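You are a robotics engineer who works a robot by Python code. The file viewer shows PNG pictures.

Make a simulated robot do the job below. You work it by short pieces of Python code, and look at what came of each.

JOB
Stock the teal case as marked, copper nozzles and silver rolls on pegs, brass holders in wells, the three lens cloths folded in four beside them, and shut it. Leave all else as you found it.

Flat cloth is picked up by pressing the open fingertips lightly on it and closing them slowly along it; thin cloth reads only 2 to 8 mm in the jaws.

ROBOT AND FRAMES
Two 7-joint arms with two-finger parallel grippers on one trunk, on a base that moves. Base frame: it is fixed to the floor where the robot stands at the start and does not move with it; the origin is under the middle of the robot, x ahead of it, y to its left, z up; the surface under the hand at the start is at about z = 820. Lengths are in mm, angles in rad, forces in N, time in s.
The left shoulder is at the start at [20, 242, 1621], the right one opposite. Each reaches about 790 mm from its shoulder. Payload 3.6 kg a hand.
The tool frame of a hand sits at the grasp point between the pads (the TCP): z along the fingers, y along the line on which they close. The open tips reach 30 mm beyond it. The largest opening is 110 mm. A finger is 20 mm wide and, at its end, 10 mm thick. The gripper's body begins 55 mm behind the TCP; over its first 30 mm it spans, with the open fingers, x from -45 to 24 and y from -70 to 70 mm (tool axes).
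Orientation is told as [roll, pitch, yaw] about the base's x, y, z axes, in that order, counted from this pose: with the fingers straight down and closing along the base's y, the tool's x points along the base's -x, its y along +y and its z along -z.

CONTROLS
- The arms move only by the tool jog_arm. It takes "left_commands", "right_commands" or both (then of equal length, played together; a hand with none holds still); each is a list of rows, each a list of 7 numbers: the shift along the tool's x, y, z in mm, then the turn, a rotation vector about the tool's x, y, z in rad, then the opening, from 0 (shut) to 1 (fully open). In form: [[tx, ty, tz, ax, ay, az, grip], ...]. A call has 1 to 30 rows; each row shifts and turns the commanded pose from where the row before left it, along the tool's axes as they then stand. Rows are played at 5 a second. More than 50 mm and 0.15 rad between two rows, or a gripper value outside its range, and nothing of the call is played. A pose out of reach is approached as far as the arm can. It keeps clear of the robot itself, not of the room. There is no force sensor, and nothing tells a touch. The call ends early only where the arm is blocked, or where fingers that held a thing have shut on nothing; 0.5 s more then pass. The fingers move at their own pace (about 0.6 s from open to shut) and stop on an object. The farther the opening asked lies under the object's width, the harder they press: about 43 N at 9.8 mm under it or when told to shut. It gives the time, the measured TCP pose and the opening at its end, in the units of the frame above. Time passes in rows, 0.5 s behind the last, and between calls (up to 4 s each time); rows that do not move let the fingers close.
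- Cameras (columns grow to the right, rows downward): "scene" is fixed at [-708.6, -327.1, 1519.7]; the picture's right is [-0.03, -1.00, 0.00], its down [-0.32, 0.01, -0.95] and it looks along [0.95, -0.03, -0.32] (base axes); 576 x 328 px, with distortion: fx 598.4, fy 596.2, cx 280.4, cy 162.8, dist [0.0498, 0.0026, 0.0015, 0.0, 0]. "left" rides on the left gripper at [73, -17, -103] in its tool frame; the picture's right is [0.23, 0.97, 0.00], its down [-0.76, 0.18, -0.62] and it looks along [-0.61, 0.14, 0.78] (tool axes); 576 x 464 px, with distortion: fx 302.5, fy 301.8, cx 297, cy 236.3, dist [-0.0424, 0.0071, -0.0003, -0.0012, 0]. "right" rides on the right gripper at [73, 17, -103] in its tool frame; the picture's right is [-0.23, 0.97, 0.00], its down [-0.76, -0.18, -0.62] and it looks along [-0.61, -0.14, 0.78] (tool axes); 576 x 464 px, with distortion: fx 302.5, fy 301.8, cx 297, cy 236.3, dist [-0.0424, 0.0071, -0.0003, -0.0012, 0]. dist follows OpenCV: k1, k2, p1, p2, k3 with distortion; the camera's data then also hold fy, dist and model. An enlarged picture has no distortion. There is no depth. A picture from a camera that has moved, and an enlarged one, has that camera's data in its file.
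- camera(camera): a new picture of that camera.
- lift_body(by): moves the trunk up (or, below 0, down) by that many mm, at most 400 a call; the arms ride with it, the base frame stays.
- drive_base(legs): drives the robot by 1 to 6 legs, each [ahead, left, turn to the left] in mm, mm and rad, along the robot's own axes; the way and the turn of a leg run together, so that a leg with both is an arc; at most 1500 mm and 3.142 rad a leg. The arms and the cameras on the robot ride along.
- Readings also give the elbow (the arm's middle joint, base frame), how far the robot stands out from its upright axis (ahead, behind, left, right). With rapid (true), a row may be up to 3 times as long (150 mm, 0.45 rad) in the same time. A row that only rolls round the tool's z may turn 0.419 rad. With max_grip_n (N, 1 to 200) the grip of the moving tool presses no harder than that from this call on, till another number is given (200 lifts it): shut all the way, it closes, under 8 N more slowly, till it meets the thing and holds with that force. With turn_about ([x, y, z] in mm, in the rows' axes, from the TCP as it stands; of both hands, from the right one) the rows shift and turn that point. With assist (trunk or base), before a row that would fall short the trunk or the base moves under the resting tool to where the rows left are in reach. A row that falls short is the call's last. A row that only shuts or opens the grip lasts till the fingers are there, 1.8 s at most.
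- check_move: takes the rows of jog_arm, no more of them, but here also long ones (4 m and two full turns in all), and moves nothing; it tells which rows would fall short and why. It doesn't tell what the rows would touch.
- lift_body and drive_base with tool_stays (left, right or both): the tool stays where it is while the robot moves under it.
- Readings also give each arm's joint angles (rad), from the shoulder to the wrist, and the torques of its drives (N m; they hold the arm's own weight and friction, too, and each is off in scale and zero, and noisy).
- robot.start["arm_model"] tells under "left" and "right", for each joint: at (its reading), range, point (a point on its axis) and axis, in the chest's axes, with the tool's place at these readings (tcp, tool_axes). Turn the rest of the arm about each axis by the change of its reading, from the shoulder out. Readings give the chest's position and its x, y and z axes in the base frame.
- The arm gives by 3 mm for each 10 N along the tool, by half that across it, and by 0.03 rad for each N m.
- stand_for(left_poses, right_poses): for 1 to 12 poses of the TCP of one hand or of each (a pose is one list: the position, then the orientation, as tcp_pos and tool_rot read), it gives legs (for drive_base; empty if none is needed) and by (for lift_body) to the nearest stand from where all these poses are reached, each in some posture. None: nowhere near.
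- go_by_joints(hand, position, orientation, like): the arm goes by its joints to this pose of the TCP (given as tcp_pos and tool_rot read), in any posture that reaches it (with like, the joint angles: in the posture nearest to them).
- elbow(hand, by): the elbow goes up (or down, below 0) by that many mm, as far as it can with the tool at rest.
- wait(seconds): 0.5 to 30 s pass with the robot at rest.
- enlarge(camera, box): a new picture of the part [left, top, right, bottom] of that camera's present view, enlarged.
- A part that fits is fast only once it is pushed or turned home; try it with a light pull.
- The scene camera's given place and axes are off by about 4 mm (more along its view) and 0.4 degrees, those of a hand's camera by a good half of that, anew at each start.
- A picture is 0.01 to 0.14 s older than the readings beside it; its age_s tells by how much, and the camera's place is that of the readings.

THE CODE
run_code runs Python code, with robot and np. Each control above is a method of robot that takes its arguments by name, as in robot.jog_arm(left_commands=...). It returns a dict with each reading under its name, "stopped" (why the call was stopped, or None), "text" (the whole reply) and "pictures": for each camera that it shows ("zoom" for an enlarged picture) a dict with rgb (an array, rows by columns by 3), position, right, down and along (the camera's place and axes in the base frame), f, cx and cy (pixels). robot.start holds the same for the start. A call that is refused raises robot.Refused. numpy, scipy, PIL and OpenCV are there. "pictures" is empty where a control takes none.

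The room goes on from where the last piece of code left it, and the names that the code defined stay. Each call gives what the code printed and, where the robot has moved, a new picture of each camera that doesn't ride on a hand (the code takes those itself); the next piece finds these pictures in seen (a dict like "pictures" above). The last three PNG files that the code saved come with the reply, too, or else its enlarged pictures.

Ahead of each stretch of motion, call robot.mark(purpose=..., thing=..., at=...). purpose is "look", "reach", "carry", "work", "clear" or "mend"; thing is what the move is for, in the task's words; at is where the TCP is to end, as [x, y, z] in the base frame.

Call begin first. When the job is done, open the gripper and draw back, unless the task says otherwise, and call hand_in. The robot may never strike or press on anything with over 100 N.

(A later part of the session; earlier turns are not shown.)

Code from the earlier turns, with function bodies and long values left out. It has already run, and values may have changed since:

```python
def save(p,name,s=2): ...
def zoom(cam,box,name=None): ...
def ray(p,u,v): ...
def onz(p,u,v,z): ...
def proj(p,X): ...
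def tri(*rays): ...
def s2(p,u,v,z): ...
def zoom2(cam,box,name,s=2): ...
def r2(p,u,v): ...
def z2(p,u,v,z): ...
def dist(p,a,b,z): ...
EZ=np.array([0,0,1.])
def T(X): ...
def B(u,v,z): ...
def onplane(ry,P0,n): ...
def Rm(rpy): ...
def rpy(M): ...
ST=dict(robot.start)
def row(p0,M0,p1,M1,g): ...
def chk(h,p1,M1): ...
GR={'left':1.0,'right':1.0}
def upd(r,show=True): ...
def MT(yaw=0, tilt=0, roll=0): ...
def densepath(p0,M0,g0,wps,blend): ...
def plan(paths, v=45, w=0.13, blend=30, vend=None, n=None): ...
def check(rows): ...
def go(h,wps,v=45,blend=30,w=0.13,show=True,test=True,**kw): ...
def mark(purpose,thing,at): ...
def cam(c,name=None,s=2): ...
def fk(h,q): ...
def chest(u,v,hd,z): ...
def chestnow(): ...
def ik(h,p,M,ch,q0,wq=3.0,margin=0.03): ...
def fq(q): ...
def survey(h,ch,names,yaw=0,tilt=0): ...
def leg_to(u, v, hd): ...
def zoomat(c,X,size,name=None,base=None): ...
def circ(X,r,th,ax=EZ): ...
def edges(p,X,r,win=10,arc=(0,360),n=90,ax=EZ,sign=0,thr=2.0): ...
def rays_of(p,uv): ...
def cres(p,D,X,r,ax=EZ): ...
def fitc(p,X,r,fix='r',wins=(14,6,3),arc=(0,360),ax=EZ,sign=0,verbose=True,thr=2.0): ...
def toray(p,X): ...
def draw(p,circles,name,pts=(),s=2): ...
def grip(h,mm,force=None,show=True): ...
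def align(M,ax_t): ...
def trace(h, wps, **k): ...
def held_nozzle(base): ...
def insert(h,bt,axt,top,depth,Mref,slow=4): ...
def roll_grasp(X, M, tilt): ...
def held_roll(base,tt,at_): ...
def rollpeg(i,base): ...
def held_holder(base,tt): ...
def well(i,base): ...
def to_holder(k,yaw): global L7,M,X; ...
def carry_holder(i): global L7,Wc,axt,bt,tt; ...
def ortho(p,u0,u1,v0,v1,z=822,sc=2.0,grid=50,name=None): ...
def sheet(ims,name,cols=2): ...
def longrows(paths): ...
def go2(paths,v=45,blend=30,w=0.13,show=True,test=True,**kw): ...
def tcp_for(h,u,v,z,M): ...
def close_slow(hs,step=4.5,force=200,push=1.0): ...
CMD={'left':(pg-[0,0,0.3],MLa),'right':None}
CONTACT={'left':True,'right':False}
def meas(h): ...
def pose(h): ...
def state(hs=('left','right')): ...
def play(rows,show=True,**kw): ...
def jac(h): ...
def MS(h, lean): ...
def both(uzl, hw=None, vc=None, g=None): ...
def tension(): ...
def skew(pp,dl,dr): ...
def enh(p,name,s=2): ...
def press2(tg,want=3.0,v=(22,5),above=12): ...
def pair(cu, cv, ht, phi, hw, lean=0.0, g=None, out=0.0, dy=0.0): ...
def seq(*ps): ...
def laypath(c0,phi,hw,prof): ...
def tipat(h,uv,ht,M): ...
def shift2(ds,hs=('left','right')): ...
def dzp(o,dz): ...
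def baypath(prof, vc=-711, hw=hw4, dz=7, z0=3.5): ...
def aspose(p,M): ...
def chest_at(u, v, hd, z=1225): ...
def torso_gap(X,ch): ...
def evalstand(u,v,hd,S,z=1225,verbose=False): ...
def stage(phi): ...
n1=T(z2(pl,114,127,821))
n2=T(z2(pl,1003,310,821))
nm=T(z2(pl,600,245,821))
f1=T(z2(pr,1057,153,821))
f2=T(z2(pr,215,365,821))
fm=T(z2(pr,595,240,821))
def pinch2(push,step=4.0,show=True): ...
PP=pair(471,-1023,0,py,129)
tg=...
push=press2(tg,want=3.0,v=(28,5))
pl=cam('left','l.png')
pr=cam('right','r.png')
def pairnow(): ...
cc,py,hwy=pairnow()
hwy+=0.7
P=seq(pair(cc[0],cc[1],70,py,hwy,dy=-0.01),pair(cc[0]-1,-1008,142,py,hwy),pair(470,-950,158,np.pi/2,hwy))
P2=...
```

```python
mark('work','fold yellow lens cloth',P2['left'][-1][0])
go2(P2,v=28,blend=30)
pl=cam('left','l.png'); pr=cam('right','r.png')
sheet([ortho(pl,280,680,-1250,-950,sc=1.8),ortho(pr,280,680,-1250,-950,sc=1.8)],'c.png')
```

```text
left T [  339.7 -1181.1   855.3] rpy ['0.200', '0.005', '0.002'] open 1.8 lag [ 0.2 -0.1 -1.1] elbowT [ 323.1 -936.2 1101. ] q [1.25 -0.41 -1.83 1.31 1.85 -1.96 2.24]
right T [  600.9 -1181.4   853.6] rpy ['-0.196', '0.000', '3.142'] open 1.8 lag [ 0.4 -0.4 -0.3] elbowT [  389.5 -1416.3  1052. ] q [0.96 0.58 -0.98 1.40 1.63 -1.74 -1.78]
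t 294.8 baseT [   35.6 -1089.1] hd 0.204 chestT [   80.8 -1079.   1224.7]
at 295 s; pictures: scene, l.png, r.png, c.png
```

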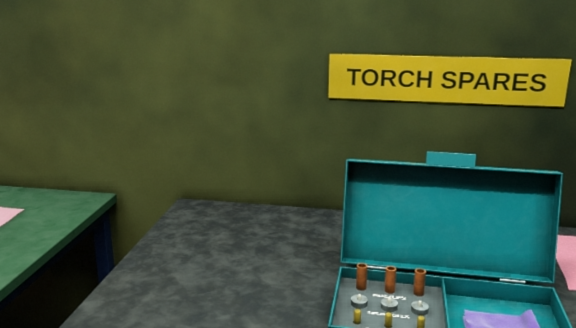

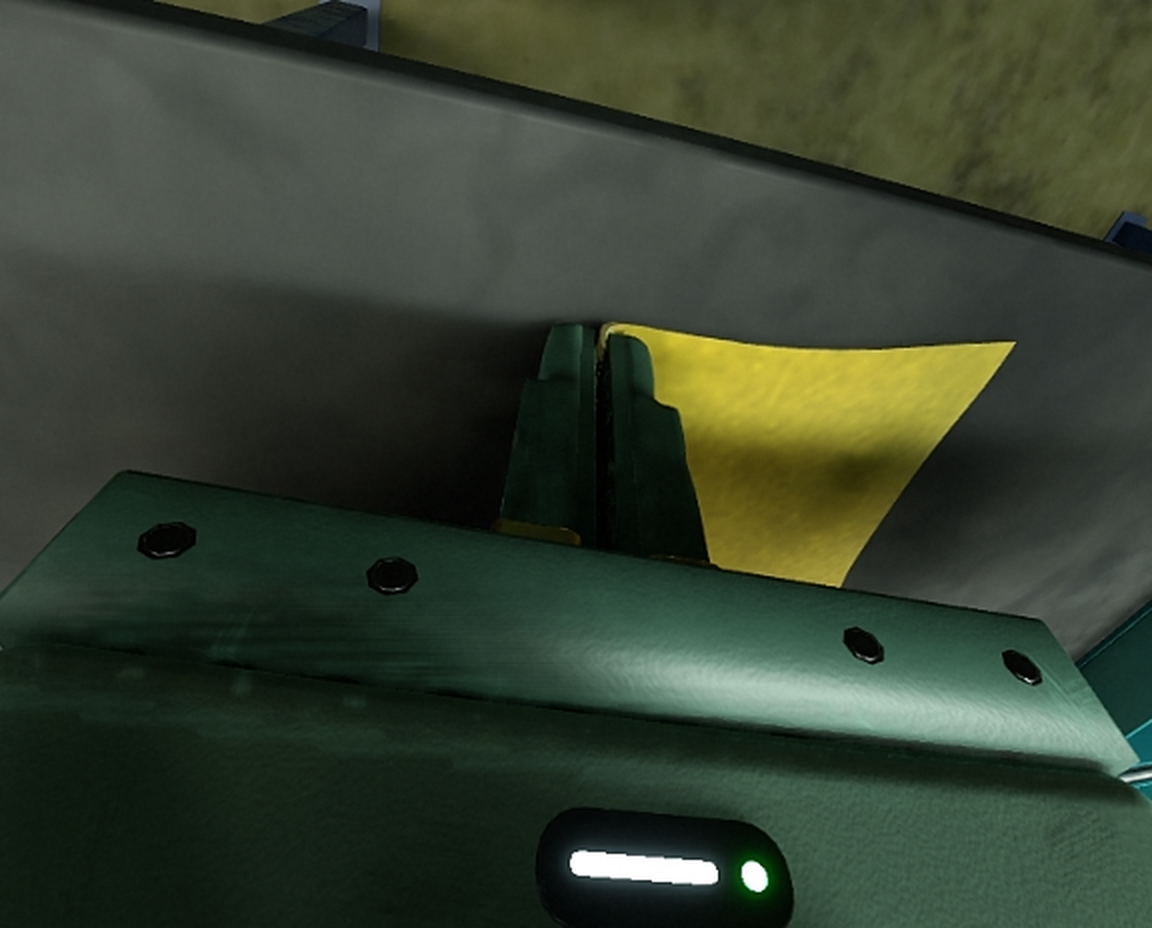

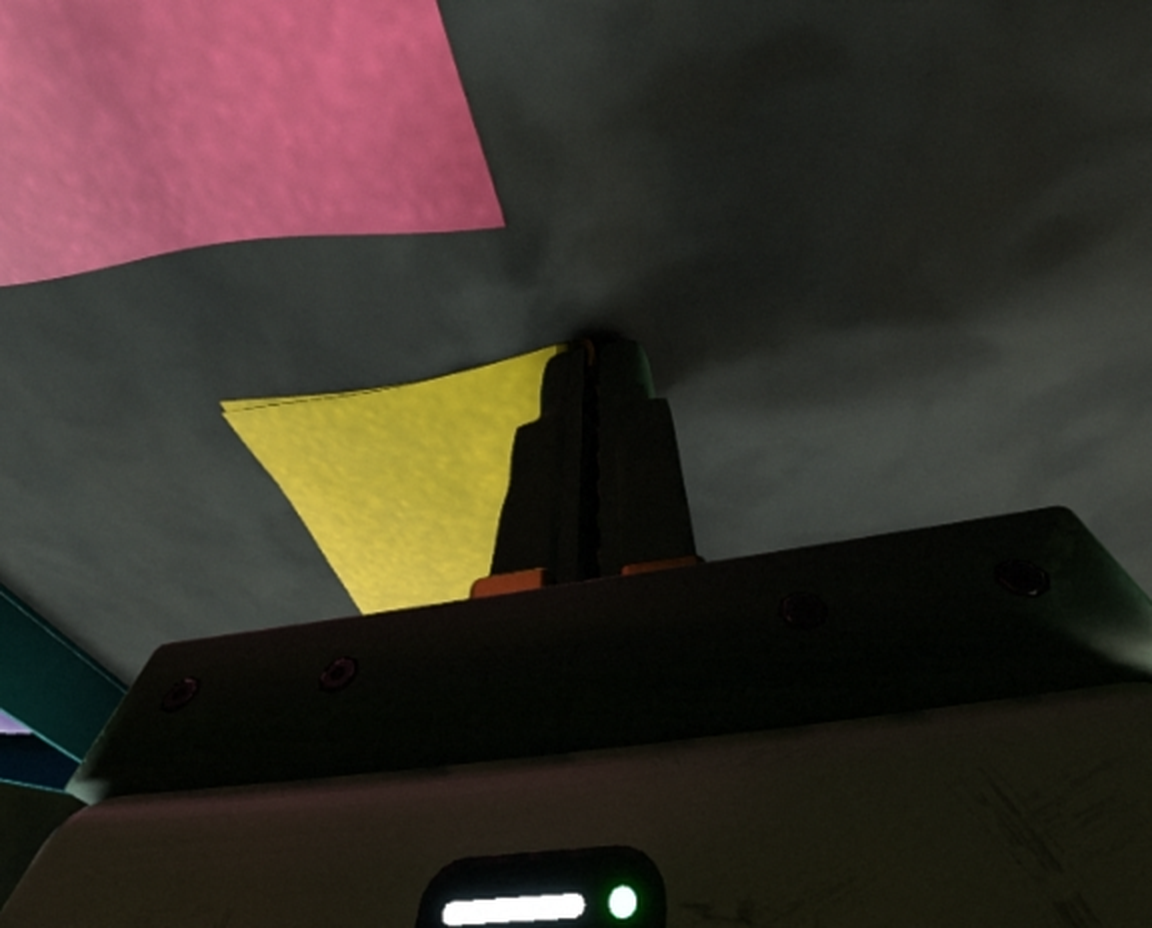

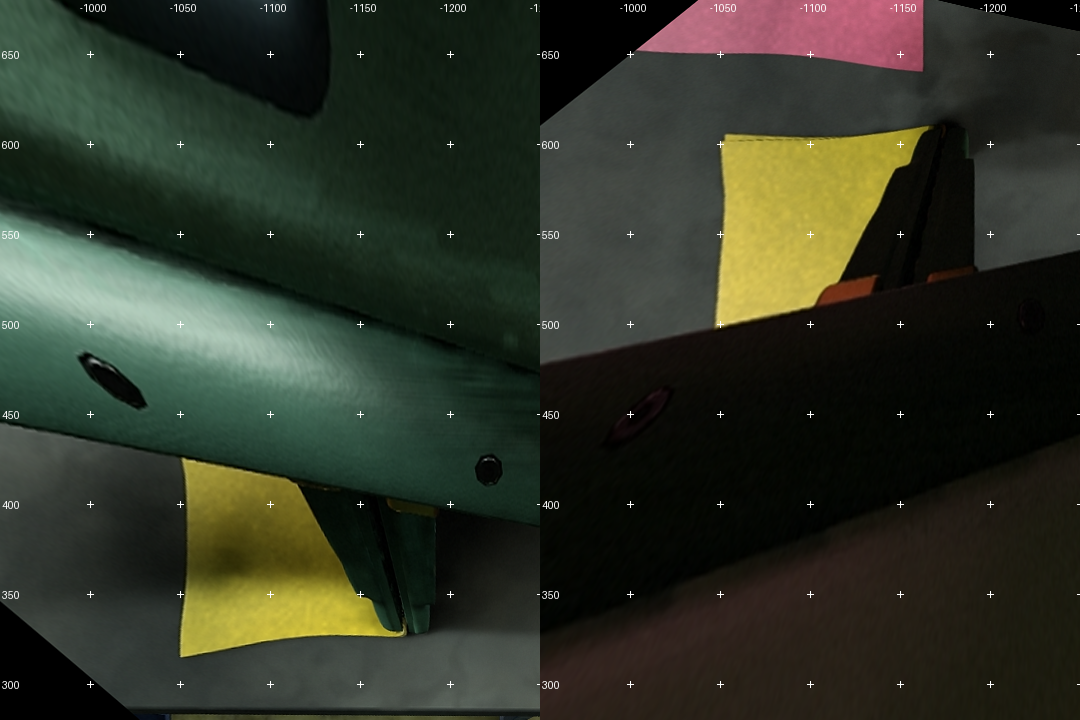

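```python
P=seq(pair(470,-1175,8,np.pi/2,hwy,lean=0.15,g=20),pair(470,-1179,28,np.pi/2,hwy,lean=0.05,g=24),pair(468,-1145,70,np.radians(48),95,g=36,out=0.05),pair(464.5,-1119,45,np.radians(3),61,g=38,out=0.1))
t=check(plan(P,v=[10,16,45,45],w=0.145,blend=10)); print(t)
if 'every row' in t:
    mark('reach','yellow lens cloth',P['left'][-1][0])
    go2(P,v=[10,16,45,45],w=0.145,blend=10)
    pl=cam('left','l.png'); pr=cam('right','r.png')
    sheet([ortho(pl,280,660,-1250,-990,sc=2),ortho(pr,280,660,-1250,-990,sc=2)],'c.png')
```

```text
every row is in reach
left T [  461.  -1054.7   896.9] rpy ['0.002', '-0.096', '-1.518'] open 36.1 lag [-0.1  0.4  0. ] elbowT [ 323.8 -781.6 1078. ] q [1.19 0.10 -1.41 1.53 1.71 -1.89 0.26]
right T [  467.9 -1182.3   894.9] rpy ['0.003', '-0.102', '1.625'] open 36.1 lag [0.  0.6 0.5] elbowT [  378.3 -1476.3  1088.1] q [1.04 0.81 -1.25 2.03 1.71 -1.82 0.29]
t 298.3 baseT [   35.6 -1089.1] hd 0.203 chestT [   80.7 -1079.   1224.9]
at 298 s; pictures: scene, l.png, r.png, c.png
```

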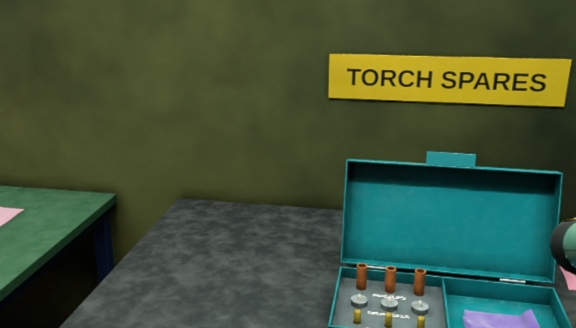

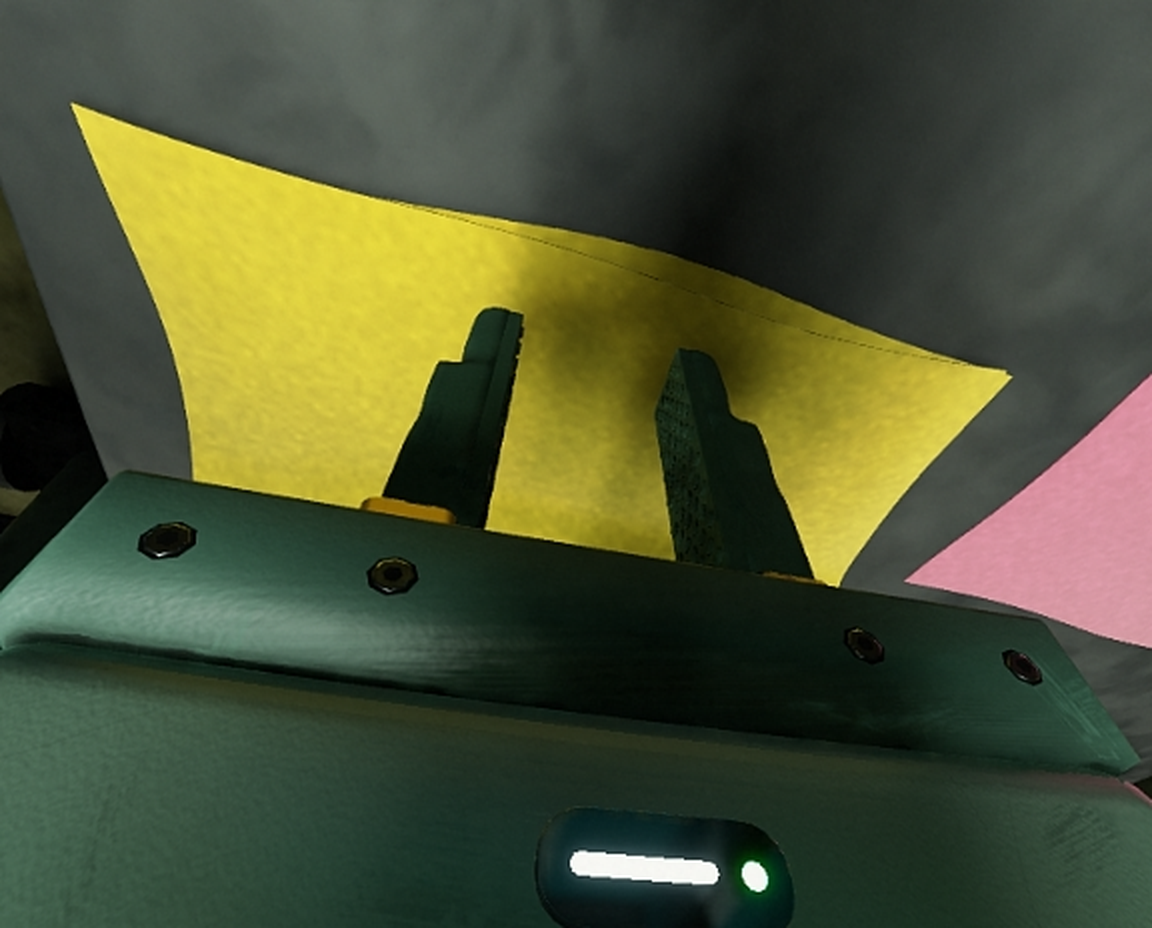

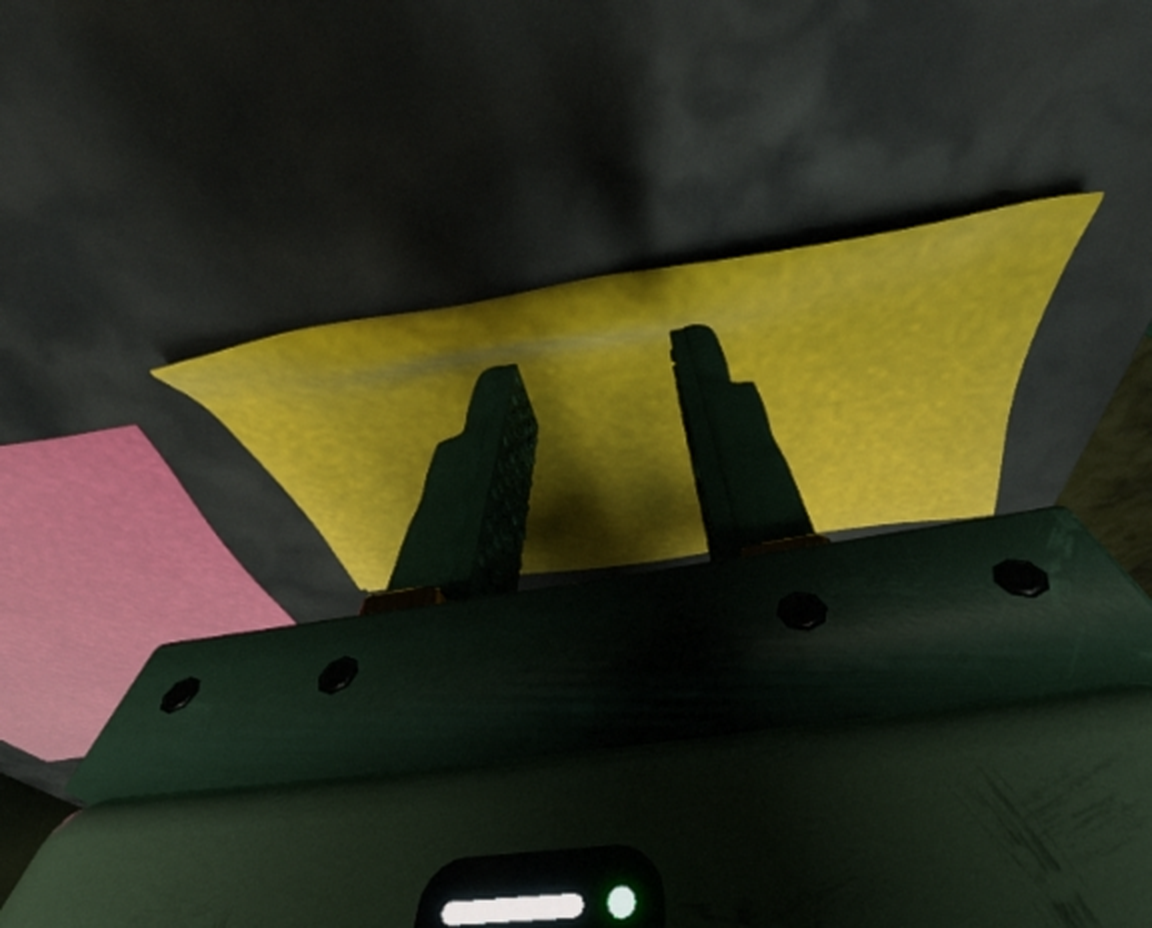

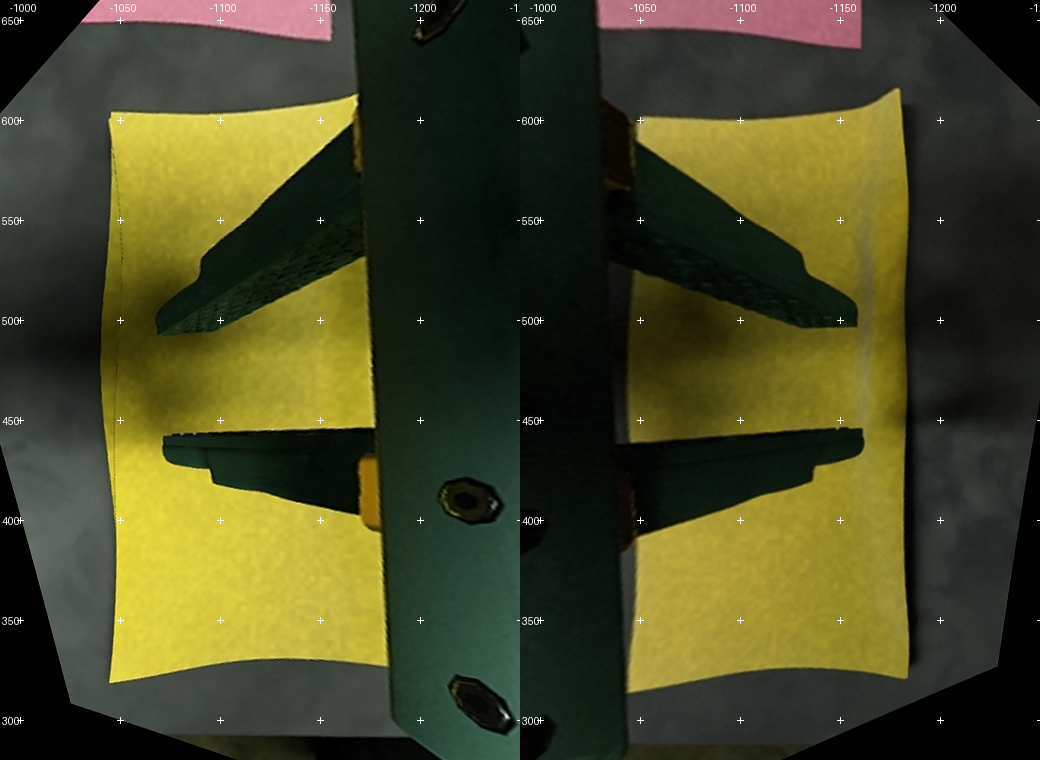

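```python
a1=T(z2(pl,71,102,822.5)); a2=T(z2(pl,1010,375,822.5)); am=T(z2(pl,600,237,821.5)); at=T(z2(pl,600,259,823))
b1=T(z2(pr,1103,192,828)); b2=T(z2(pr,150,372,828)); bm=T(z2(pr,590,278,825))
print(a1,a2,am,at,(a1+a2)/2); print(b1,b2,bm,(b1+b2)/2)
PP=pair(464,-1115,0,np.radians(1),60,out=0.1); Ml,Mr=PP['left'][1],PP['right'][1]
pr_=tipat('right',((b1[0]+b2[0])/2,bm[1]+12.5),-0.5,Mr); pl_=tipat('left',((a1[0]+a2[0])/2,am[1]-9.5),0,Ml)
mark('reach','yellow lens cloth',pr_)
go2({'left':[(pl_+[0,0,32],Ml,40/110),(pl_+[0,0,28],Ml,40/110)],'right':[(pr_+[0,0,12],Mr,36/110),(pr_,Mr,36/110)]},v=[22,5],blend=3)
CONTACT['right']=True
lag=meas('right')[0][2]-CMD['right'][0][2]; print(lag)
def pinch1(h,push,step=4.5):
    # slow close; each row also moves a little so that it is not held up
    p,M=pose(h); k=max(2,int(GR[h]*110//step)); up=M.T@EZ; g0=GR[h]
    rows=[list(map(float,-push*up))+[0,0,0,float(g0)]]+[list(map(float,(-0.25 if i%2==0 else 0.2)*up))+[0,0,0,float(g0*(1-(i+1)/k))] for i in range(k)]+[[0,0,0,0,0,0,0.]]
    t0=ST['t']; r=play({h:rows}); print('took',ST['t']-t0,len(rows))
pinch1('right',float(np.clip(3-lag,-1,2.5)))
pl=cam('left','l.png'); pr=cam('right','r.png')
```

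```text
[  319.  -1044.4   822.5] [  602.5 -1045.2   822.5] [  458.  -1041.4   821.5] [  459.7 -1047.    823. ] [  460.8 -1044.8   822.5]
[  325.8 -1186.5   828. ] [  610.2 -1182.3   828. ] [  467.2 -1184.9   825. ] [  468.  -1184.4   828. ]
left T [  462.3 -1050.3   880.5] rpy ['-0.005', '-0.105', '-1.550'] open 40.0 lag [0.5 0.2 0.6] elbowT [ 317.4 -779.8 1069. ] q [1.15 0.10 -1.40 1.50 1.67 -1.86 0.17]
right T [  470.9 -1177.4   852.2] rpy ['-0.004', '-0.103', '1.590'] open 36.1 lag [ 0.6 -0.5  3.3] elbowT [  369.8 -1466.7  1066.1] q [0.95 0.77 -1.26 1.94 1.57 -1.73 0.24]
t 299.5 baseT [   35.6 -1089.1] hd 0.203 chestT [   80.2 -1078.9  1225.2]
3.3498750416592884
right T [  471.  -1176.7   852.3] rpy ['-0.003', '-0.099', '1.588'] open 3.0 lag [0.8 0.2 3.3] elbowT [  370.8 -1466.4  1066.2] q [0.95 0.76 -1.27 1.94 1.57 -1.74 0.25]
t 306.8 baseT [   35.6 -1089.1] hd 0.203 chestT [   80.3 -1078.9  1225.1]
took 7.300000000000011 10
at 307 s; pictures: scene, l.png, r.png
```

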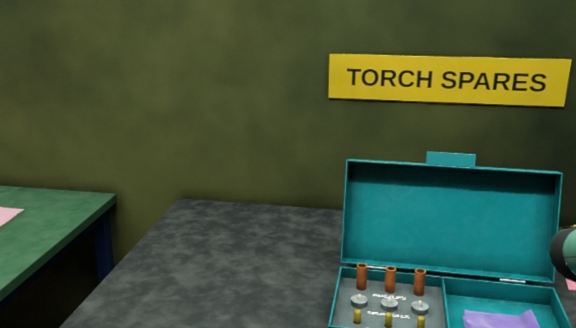

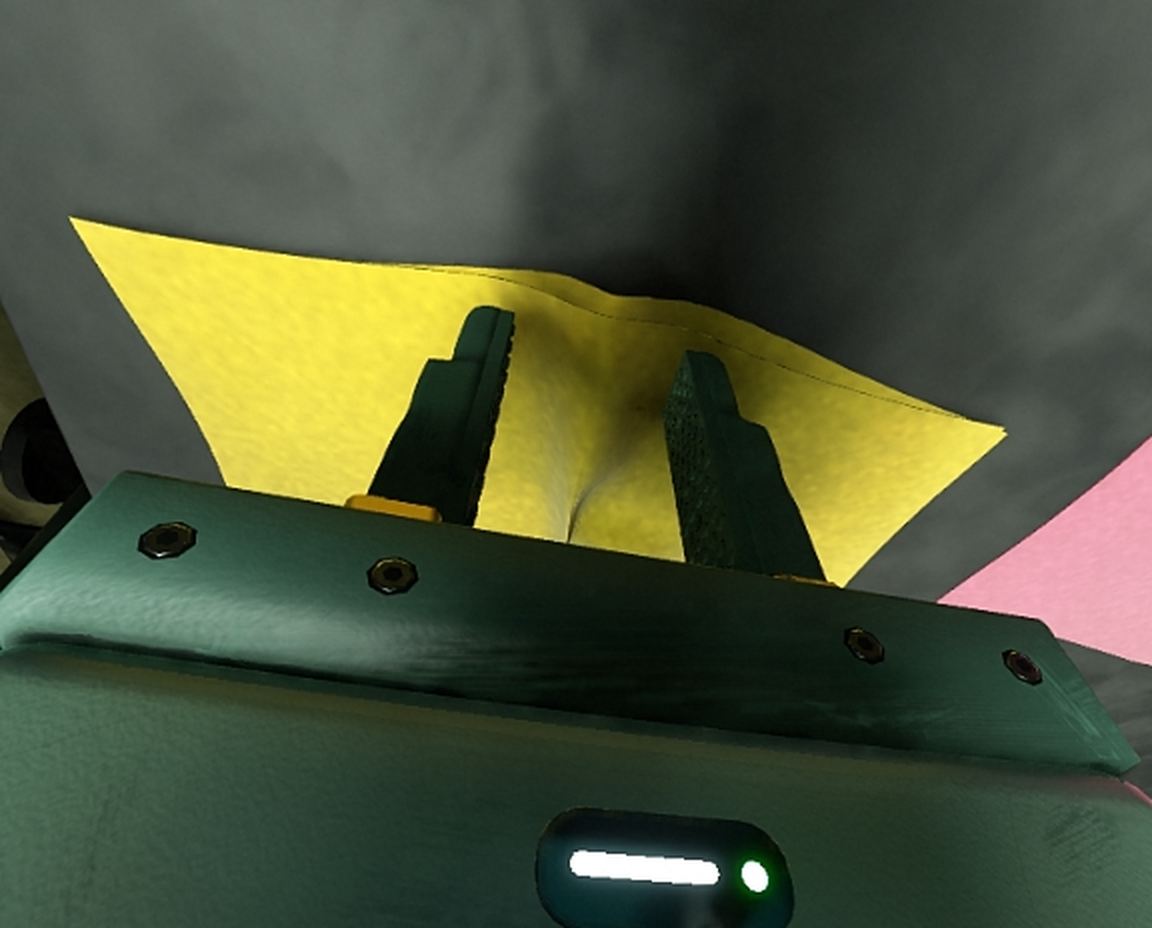

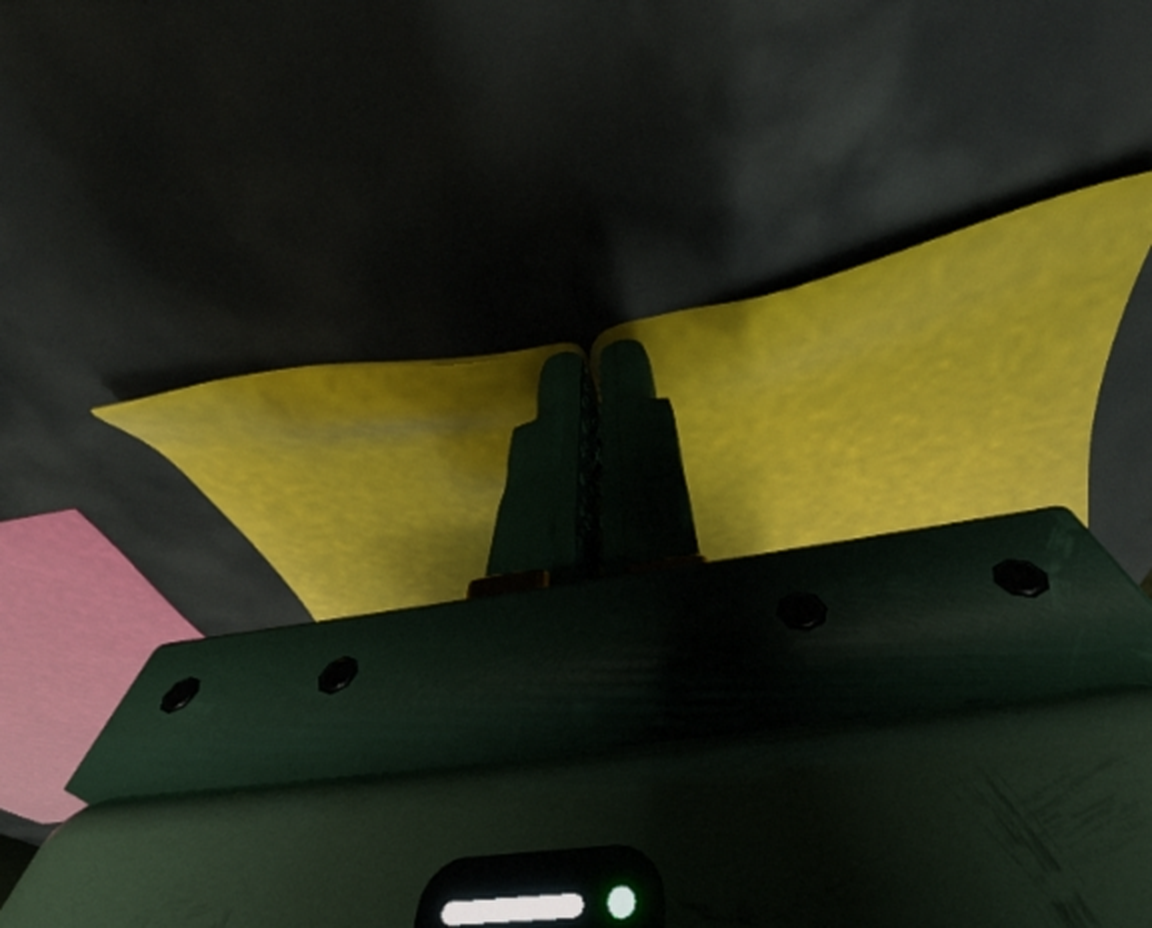

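```python
P={'right':[(pose('right')[0]+B(0,-12,11),Mr,None)],'left':[(pl_+B(0,-12,22),Ml,None)]}
mark('work','fold yellow lens cloth',P['right'][-1][0])
go2(P,v=7)
CONTACT['right']=False
pl=cam('left','l.png'); a=zoom2('left',[220,100,380,229],'a.png')
```

```text
right T [  471.2 -1189.2   860.4] rpy ['-0.002', '-0.101', '1.588'] open 3.0 lag [ 0.9 -0.4  0.4] elbowT [  367.3 -1477.5  1072.9] q [0.96 0.81 -1.26 1.97 1.59 -1.74 0.24]
left T [  461.4 -1062.6   874.1] rpy ['0.001', '-0.096', '-1.550'] open 40.0 lag [-0.3 -0.2  0.2] elbowT [ 318.9 -791.8 1065.9] q [1.15 0.07 -1.42 1.47 1.65 -1.85 0.18]
t 308.1 baseT [   35.6 -1089.1] hd 0.203 chestT [   80.7 -1079.1  1225. ]
at 308 s; pictures: scene, l.png, a.png
```

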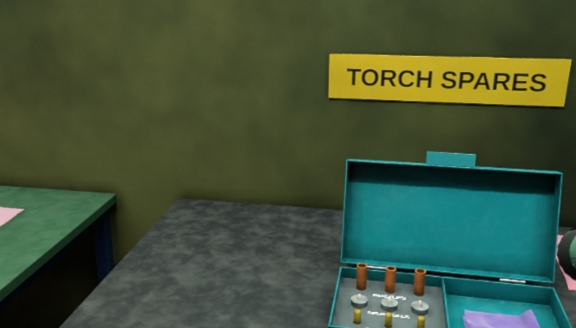

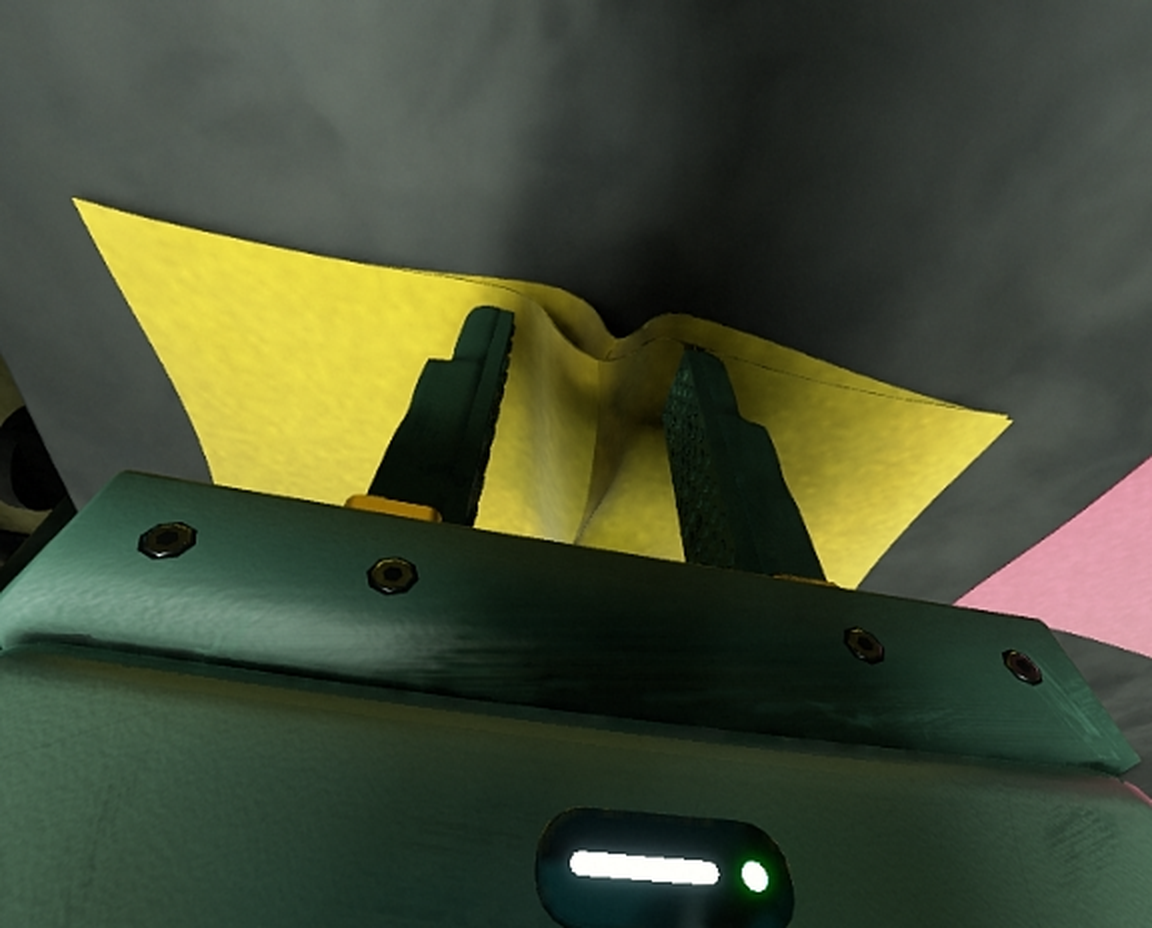

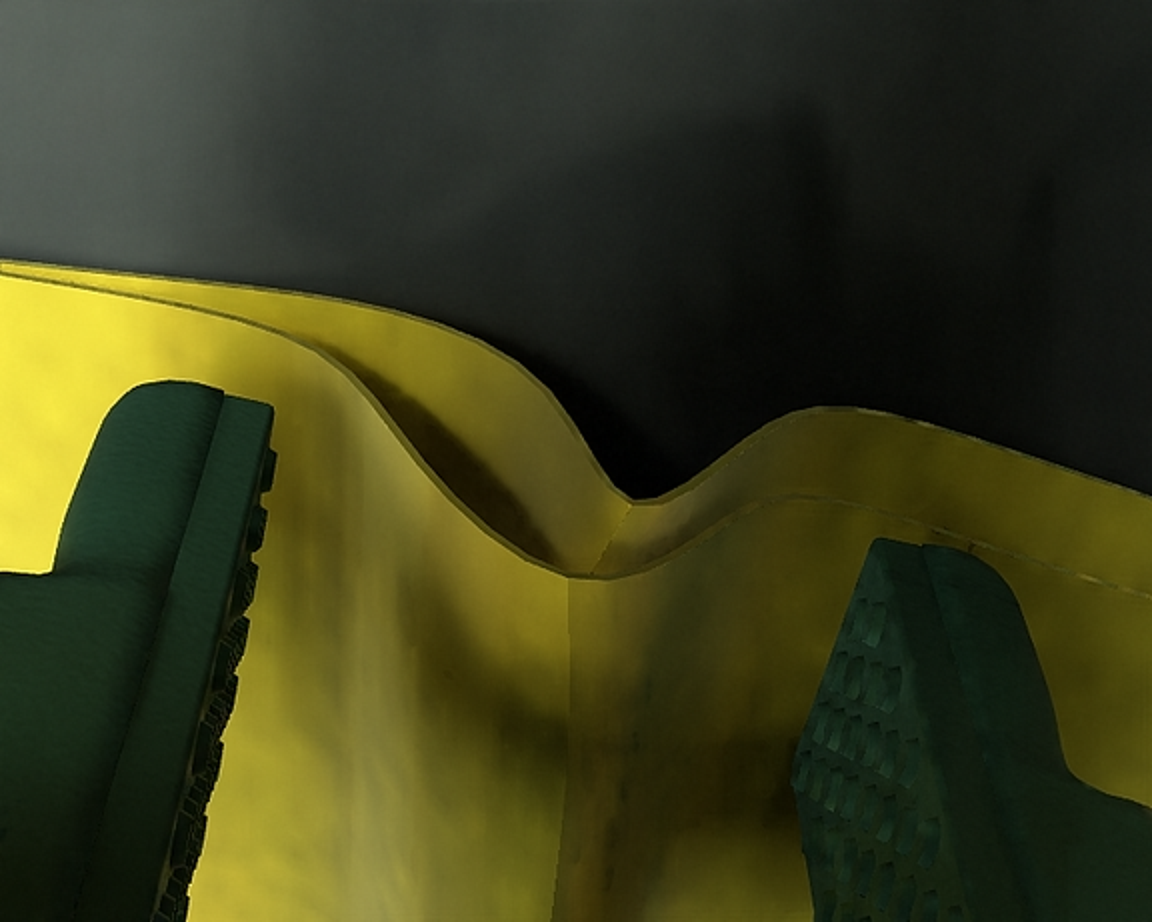

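```python
a1=T(z2(pl,72,197,822.5)); a2=T(z2(pl,1011,417,822.5)); e1=T(z2(a,300,293,821.5)); e2=T(z2(a,900,418,821.5)); ap=T(z2(a,640,498,837))
print(a1,a2,(a1+a2)/2,e1,e2,ap)
pl_=tipat('left',((a1[0]+a2[0])/2,(e1[1]+e2[1])/2-11),-0.5,Ml); print(T(pl_))
mark('reach','yellow lens cloth',pl_)
go('left',[(pl_+[0,0,8],Ml,35/110),(pl_,Ml,35/110)],v=[12,5],blend=2)
CONTACT['left']=True
lag=meas('left')[0][2]-CMD['left'][0][2]; print(lag)
pinch1('left',float(np.clip(2.5-lag,-1,2.5)),step=5.5)
pl=cam('left','l.png'); a=zoom2('left',[240,120,360,217],'a.png')
```

```text
[  329.8 -1060.9   822.5] [  592.2 -1059.6   822.5] [  461.  -1060.3   822.5] [  440.1 -1055.9   821.5] [  486.1 -1054.1   821.5] [  466.2 -1056.9   837. ]
[  462.  -1065.6   851.4]
left T [  462.4 -1065.5   854.2] rpy ['0.002', '-0.103', '-1.560'] open 35.0 lag [0.4 0.1 2.8] elbowT [ 313.1 -798.4 1056. ] q [1.11 0.05 -1.42 1.42 1.59 -1.80 0.12]
t 309.0 baseT [   35.6 -1089.1] hd 0.204 chestT [   80.1 -1078.9  1225.2]
2.8498750416592884
left T [  462.5 -1066.3   854.4] rpy ['-0.002', '-0.101', '-1.560'] open 2.8 lag [ 0.5 -0.7  2.8] elbowT [ 313.3 -799.4 1056. ] q [1.11 0.05 -1.42 1.41 1.59 -1.80 0.12]
t 311.6 baseT [   35.6 -1089.1] hd 0.203 chestT [   80.2 -1078.9  1225.1]
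took 2.6000000000000227 8
at 312 s; pictures: scene, l.png, a.png
```

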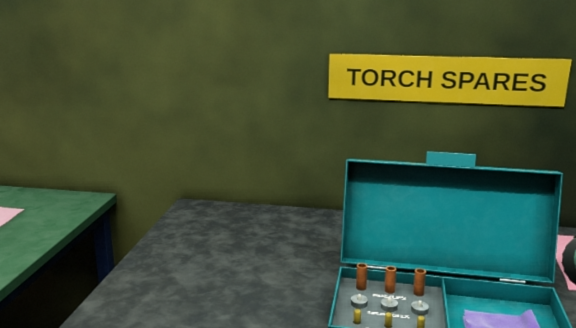

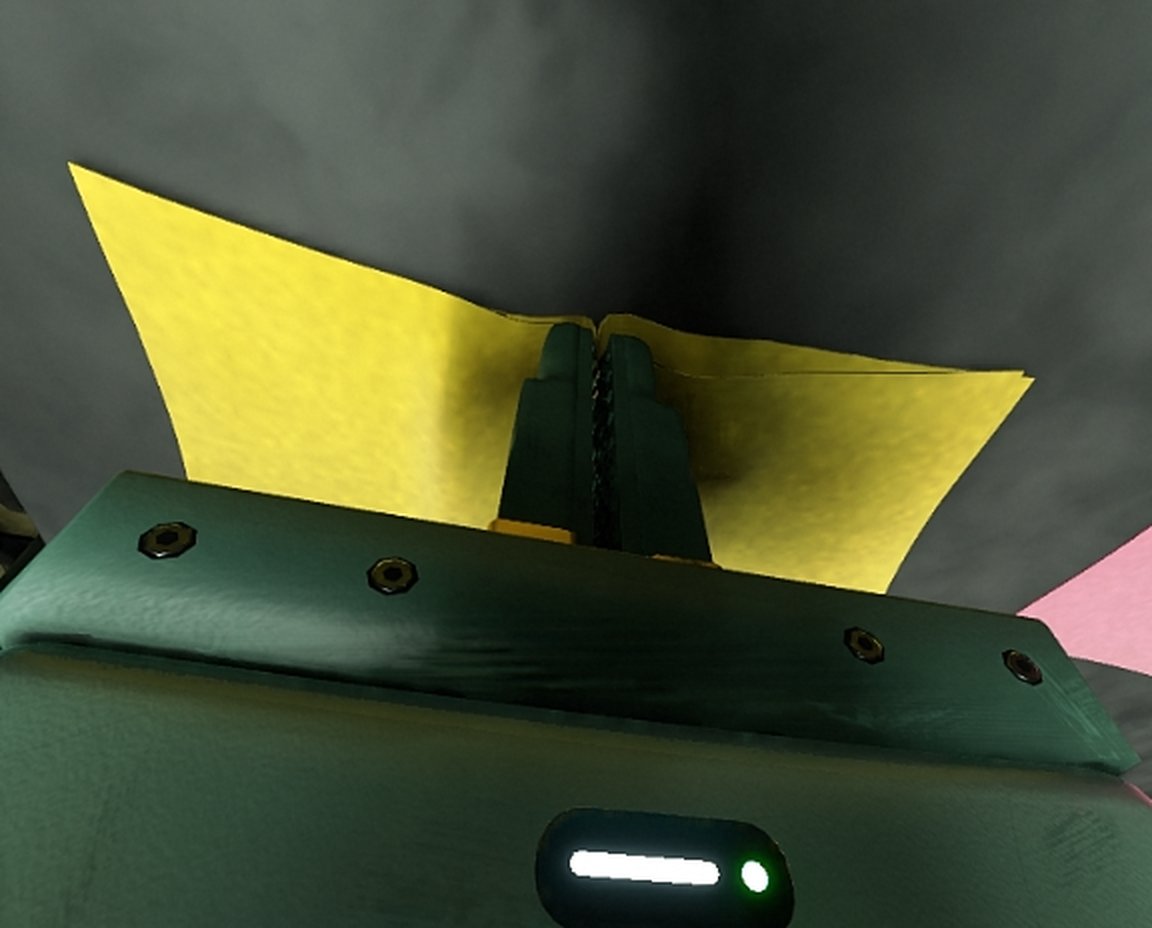

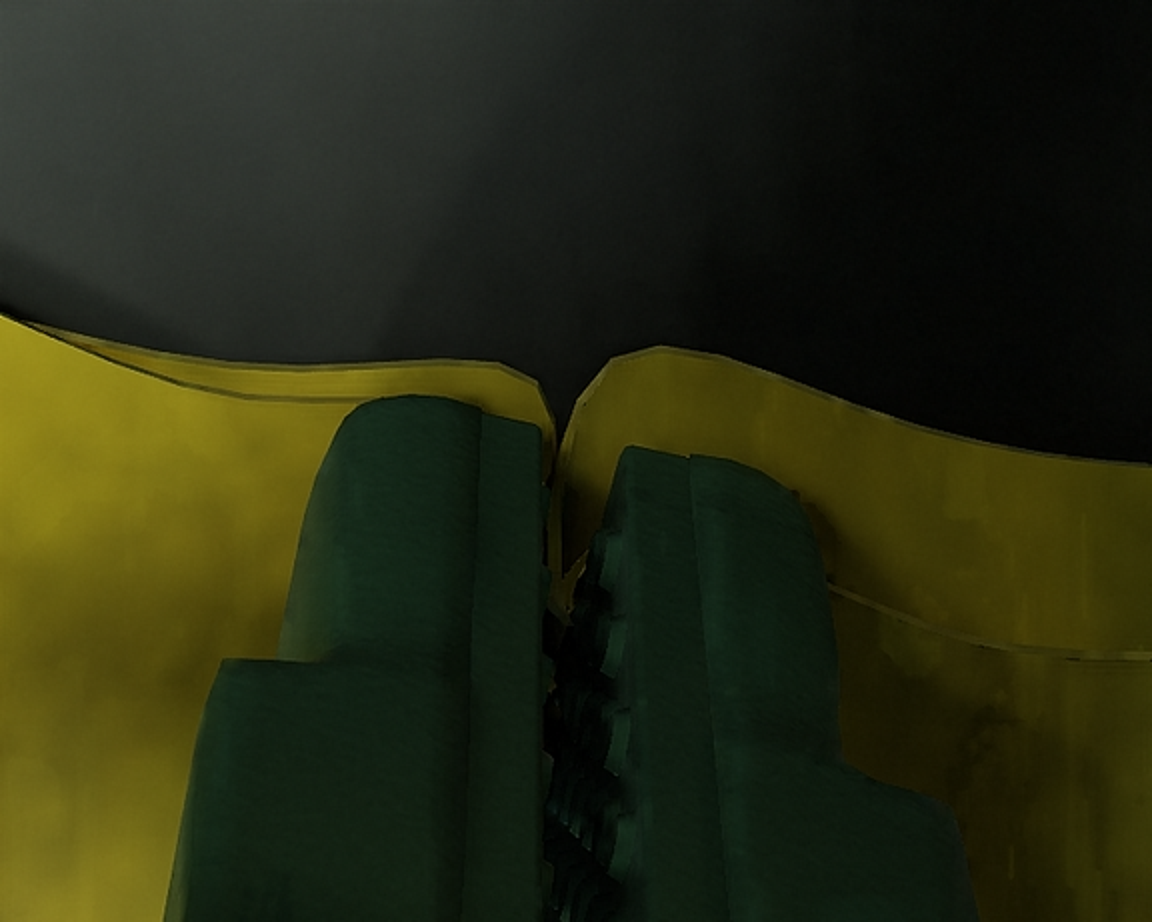

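```python
tips={h:T(meas(h)[0]+30*meas(h)[1][:,2]) for h in ('left','right')}; print(tips)
cc=(tips['left']+tips['right'])/2; dd=tips['left']-tips['right']; ph4=np.arctan2(-dd[0],dd[1]); hw4=np.hypot(*dd[:2])/2+0.5; print(cc,np.degrees(ph4),hw4)
DZ={'left':-3,'right':3}
P=seq(dzp(pair(cc[0],cc[1],40,ph4,hw4,out=0.1,dy=-0.04),DZ),dzp(pair(cc[0]-3,cc[1]+8,138,ph4/2,hw4,out=0.1,dy=-0.01),DZ),dzp(pair(442,-1030,188,0,hw4,out=0.1),DZ))
print(evalstand(95,-795,0.2,[pair(546,-711,130,0,60,out=0.1),pair(440,-711,60,0,60,lean=0.28,out=0.1),pair(393,-711,12,0,60,lean=0.2,out=0.1),pair(374,-711,55,0,60,out=0.1)],verbose=True))
mark('work','fold yellow lens cloth',P['left'][-1][0])
go2(P,v=[22,32,38],blend=25)
CONTACT['left']=CONTACT['right']=False
tension()
a=zoom2('left',[220,70,380,199],'a.png'); b=zoom2('right',[220,70,380,199],'b.png')
```

```text
{'left': array([  462.4, -1069.3,   824.6]), 'right': array([  470.8, -1186.1,   830.7])}
[  466.6 -1127.7   827.6] 4.111288051663107 59.02478161116887
left [ 546.  -648.   981.9] [1.40 0.39 -1.37 1.67 2.01 -1.95 0.11] e0 gap 210 [ 376.3 -395.9 1145.5]
left [ 431.7 -648.1  910.7] [1.10 0.60 -1.47 2.26 1.38 -1.87 0.43] e0 gap 87 [ 306.6 -350.4 1072.7]
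left [ 387.  -648.1  863.3] [0.98 0.62 -1.54 2.27 1.27 -1.83 0.43] e0 gap 52 [ 281.7 -348.  1047.5]
left [ 374.  -648.   906.9] [1.16 0.61 -1.52 2.28 1.69 -1.89 0.48] e0 gap 54 [ 312.2 -346.4 1085.9]
right [ 546.  -774.   979.4] [1.43 0.48 -1.43 1.84 1.96 -1.88 0.56] e0 gap 180 [  505.4 -1079.1  1152.4]
right [ 431.7 -773.9  908.2] [1.23 0.41 -1.66 2.24 1.46 -2.04 1.14] e0 gap 47 [  486.5 -1061.   1089.3]
right [ 387.  -773.9  860.8] [1.10 0.38 -1.73 2.22 1.33 -1.98 1.15] e0 gap 7 [  466.5 -1057.1  1052.8]
right [ 374.  -774.   904.4] [1.19 0.41 -1.63 2.26 1.63 -1.92 1.09] e0 gap 8 [  481.8 -1061.3  1080.1]
(np.float64(0.008715189072653813), np.float64(6.918515979973659), np.float64(1.670488799657113))
left T [ 442.3 -967.4 1036.6] rpy ['0.003', '-0.100', '-1.576'] open 2.8 lag [ 0.3  0.5 -0.3] elbowT [ 323.  -690.5 1170.9] q [1.49 0.38 -1.33 1.86 2.17 -2.07 0.37]
right T [  442.  -1091.7  1039.8] rpy ['-0.002', '-0.098', '1.576'] open 3.0 lag [-0.   0.4 -0.6] elbowT [  446.5 -1395.8  1178.9] q [1.50 0.56 -1.35 2.08 2.16 -2.04 0.80]
t 313.9 baseT [   35.6 -1089.2] hd 0.203 chestT [   80.8 -1078.8  1225. ]
push (u,v) N [array([-0.3,  0.9]), array([0.2, 0.6])]
at 314 s; pictures: scene, a.png, b.png
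```

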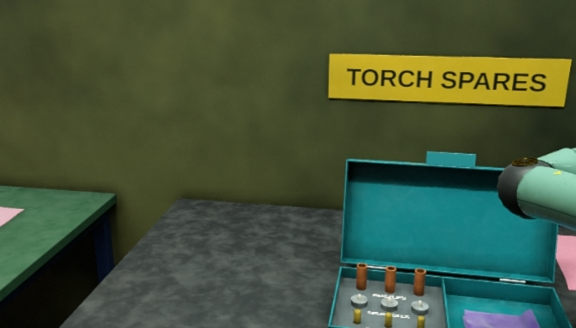

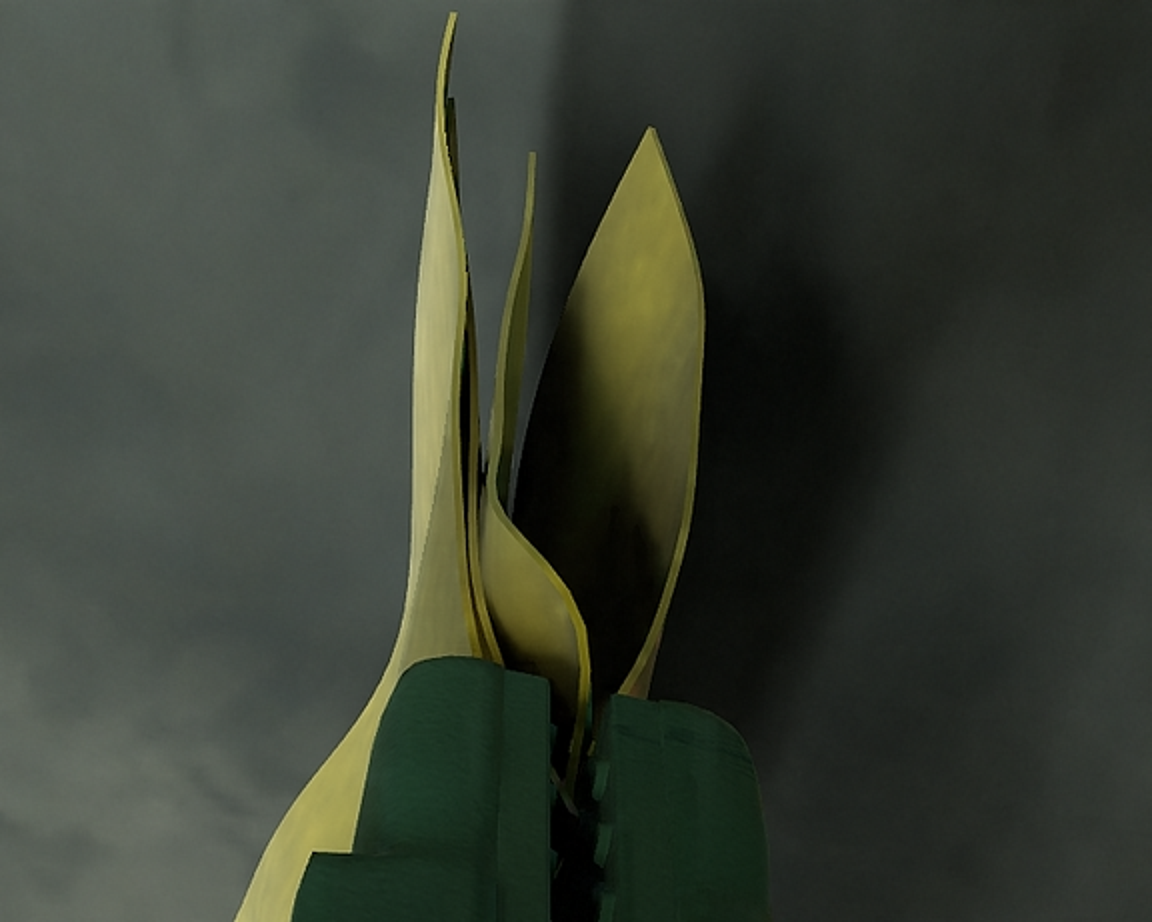

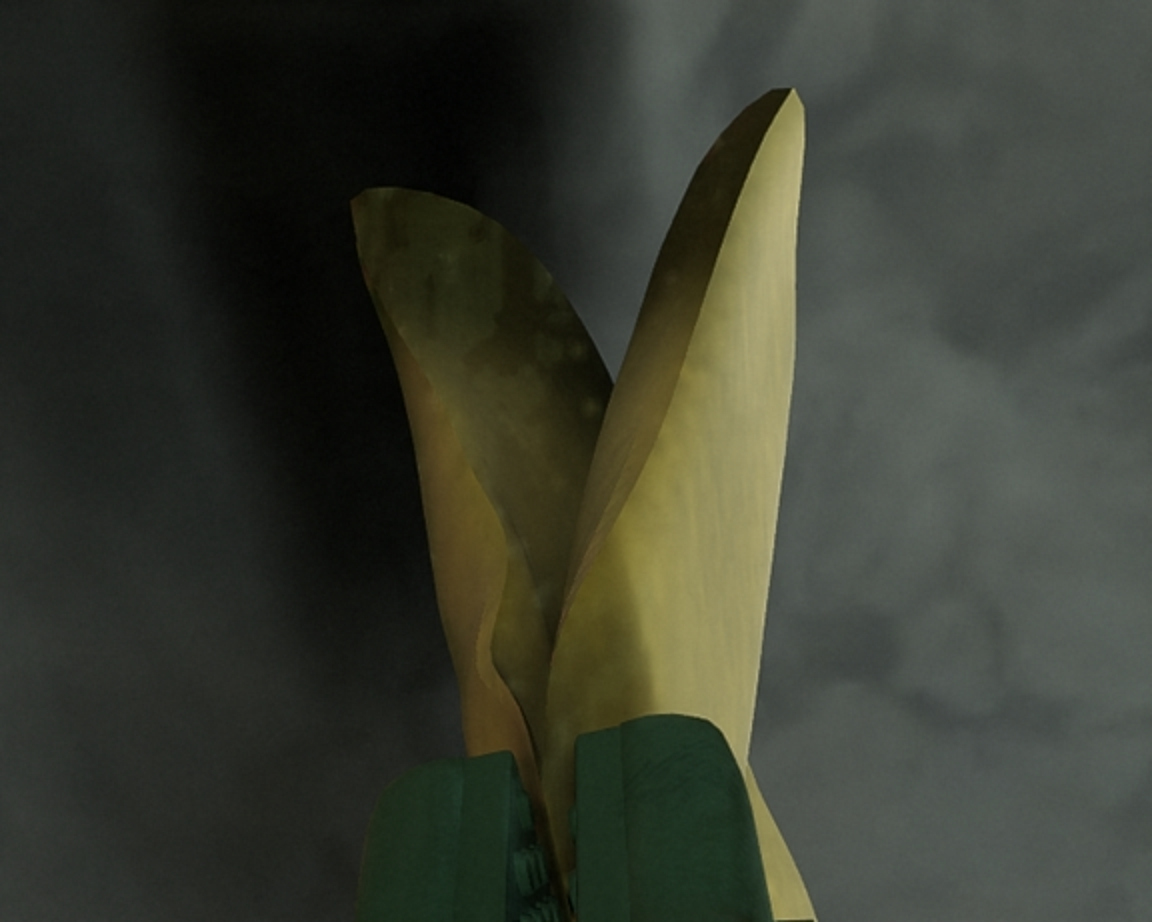

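```python
lg=leg_to(85,-775,0.203); print(lg)
mark('carry','yellow lens cloth',B(492,-653,1037))
r=robot.drive_base(legs=[lg]); upd(r); print(r['stopped'])
pl=cam('left','l.png'); pr=cam('right','r.png')
sheet([ortho(pl,330,580,-830,-590,z=828,sc=2.4),ortho(pr,330,580,-830,-590,z=828,sc=2.4)],'c.png')
```

```text
[111.71944666558906, 297.7683824854169, 1.3877787807814457e-17]
left T [ 491.6 -655.9 1036.3] rpy ['0.004', '-0.098', '-1.576'] open 2.8 lag [ 49.6 312.1  -0.6] elbowT [ 372.5 -377.3 1171.2] q [1.49 0.38 -1.33 1.86 2.17 -2.07 0.37]
right T [ 491.  -779.8 1039.8] rpy ['-0.002', '-0.100', '1.576'] open 3.0 lag [ 49.  312.2  -0.6] elbowT [  496.  -1082.2  1178.2] q [1.50 0.56 -1.35 2.08 2.16 -2.04 0.80]
t 316.4 baseT [  90.  -775.3] hd 0.195 chestT [ 130.  -766.9 1224.9]
None
at 317 s; pictures: scene, l.png, r.png, c.png
```

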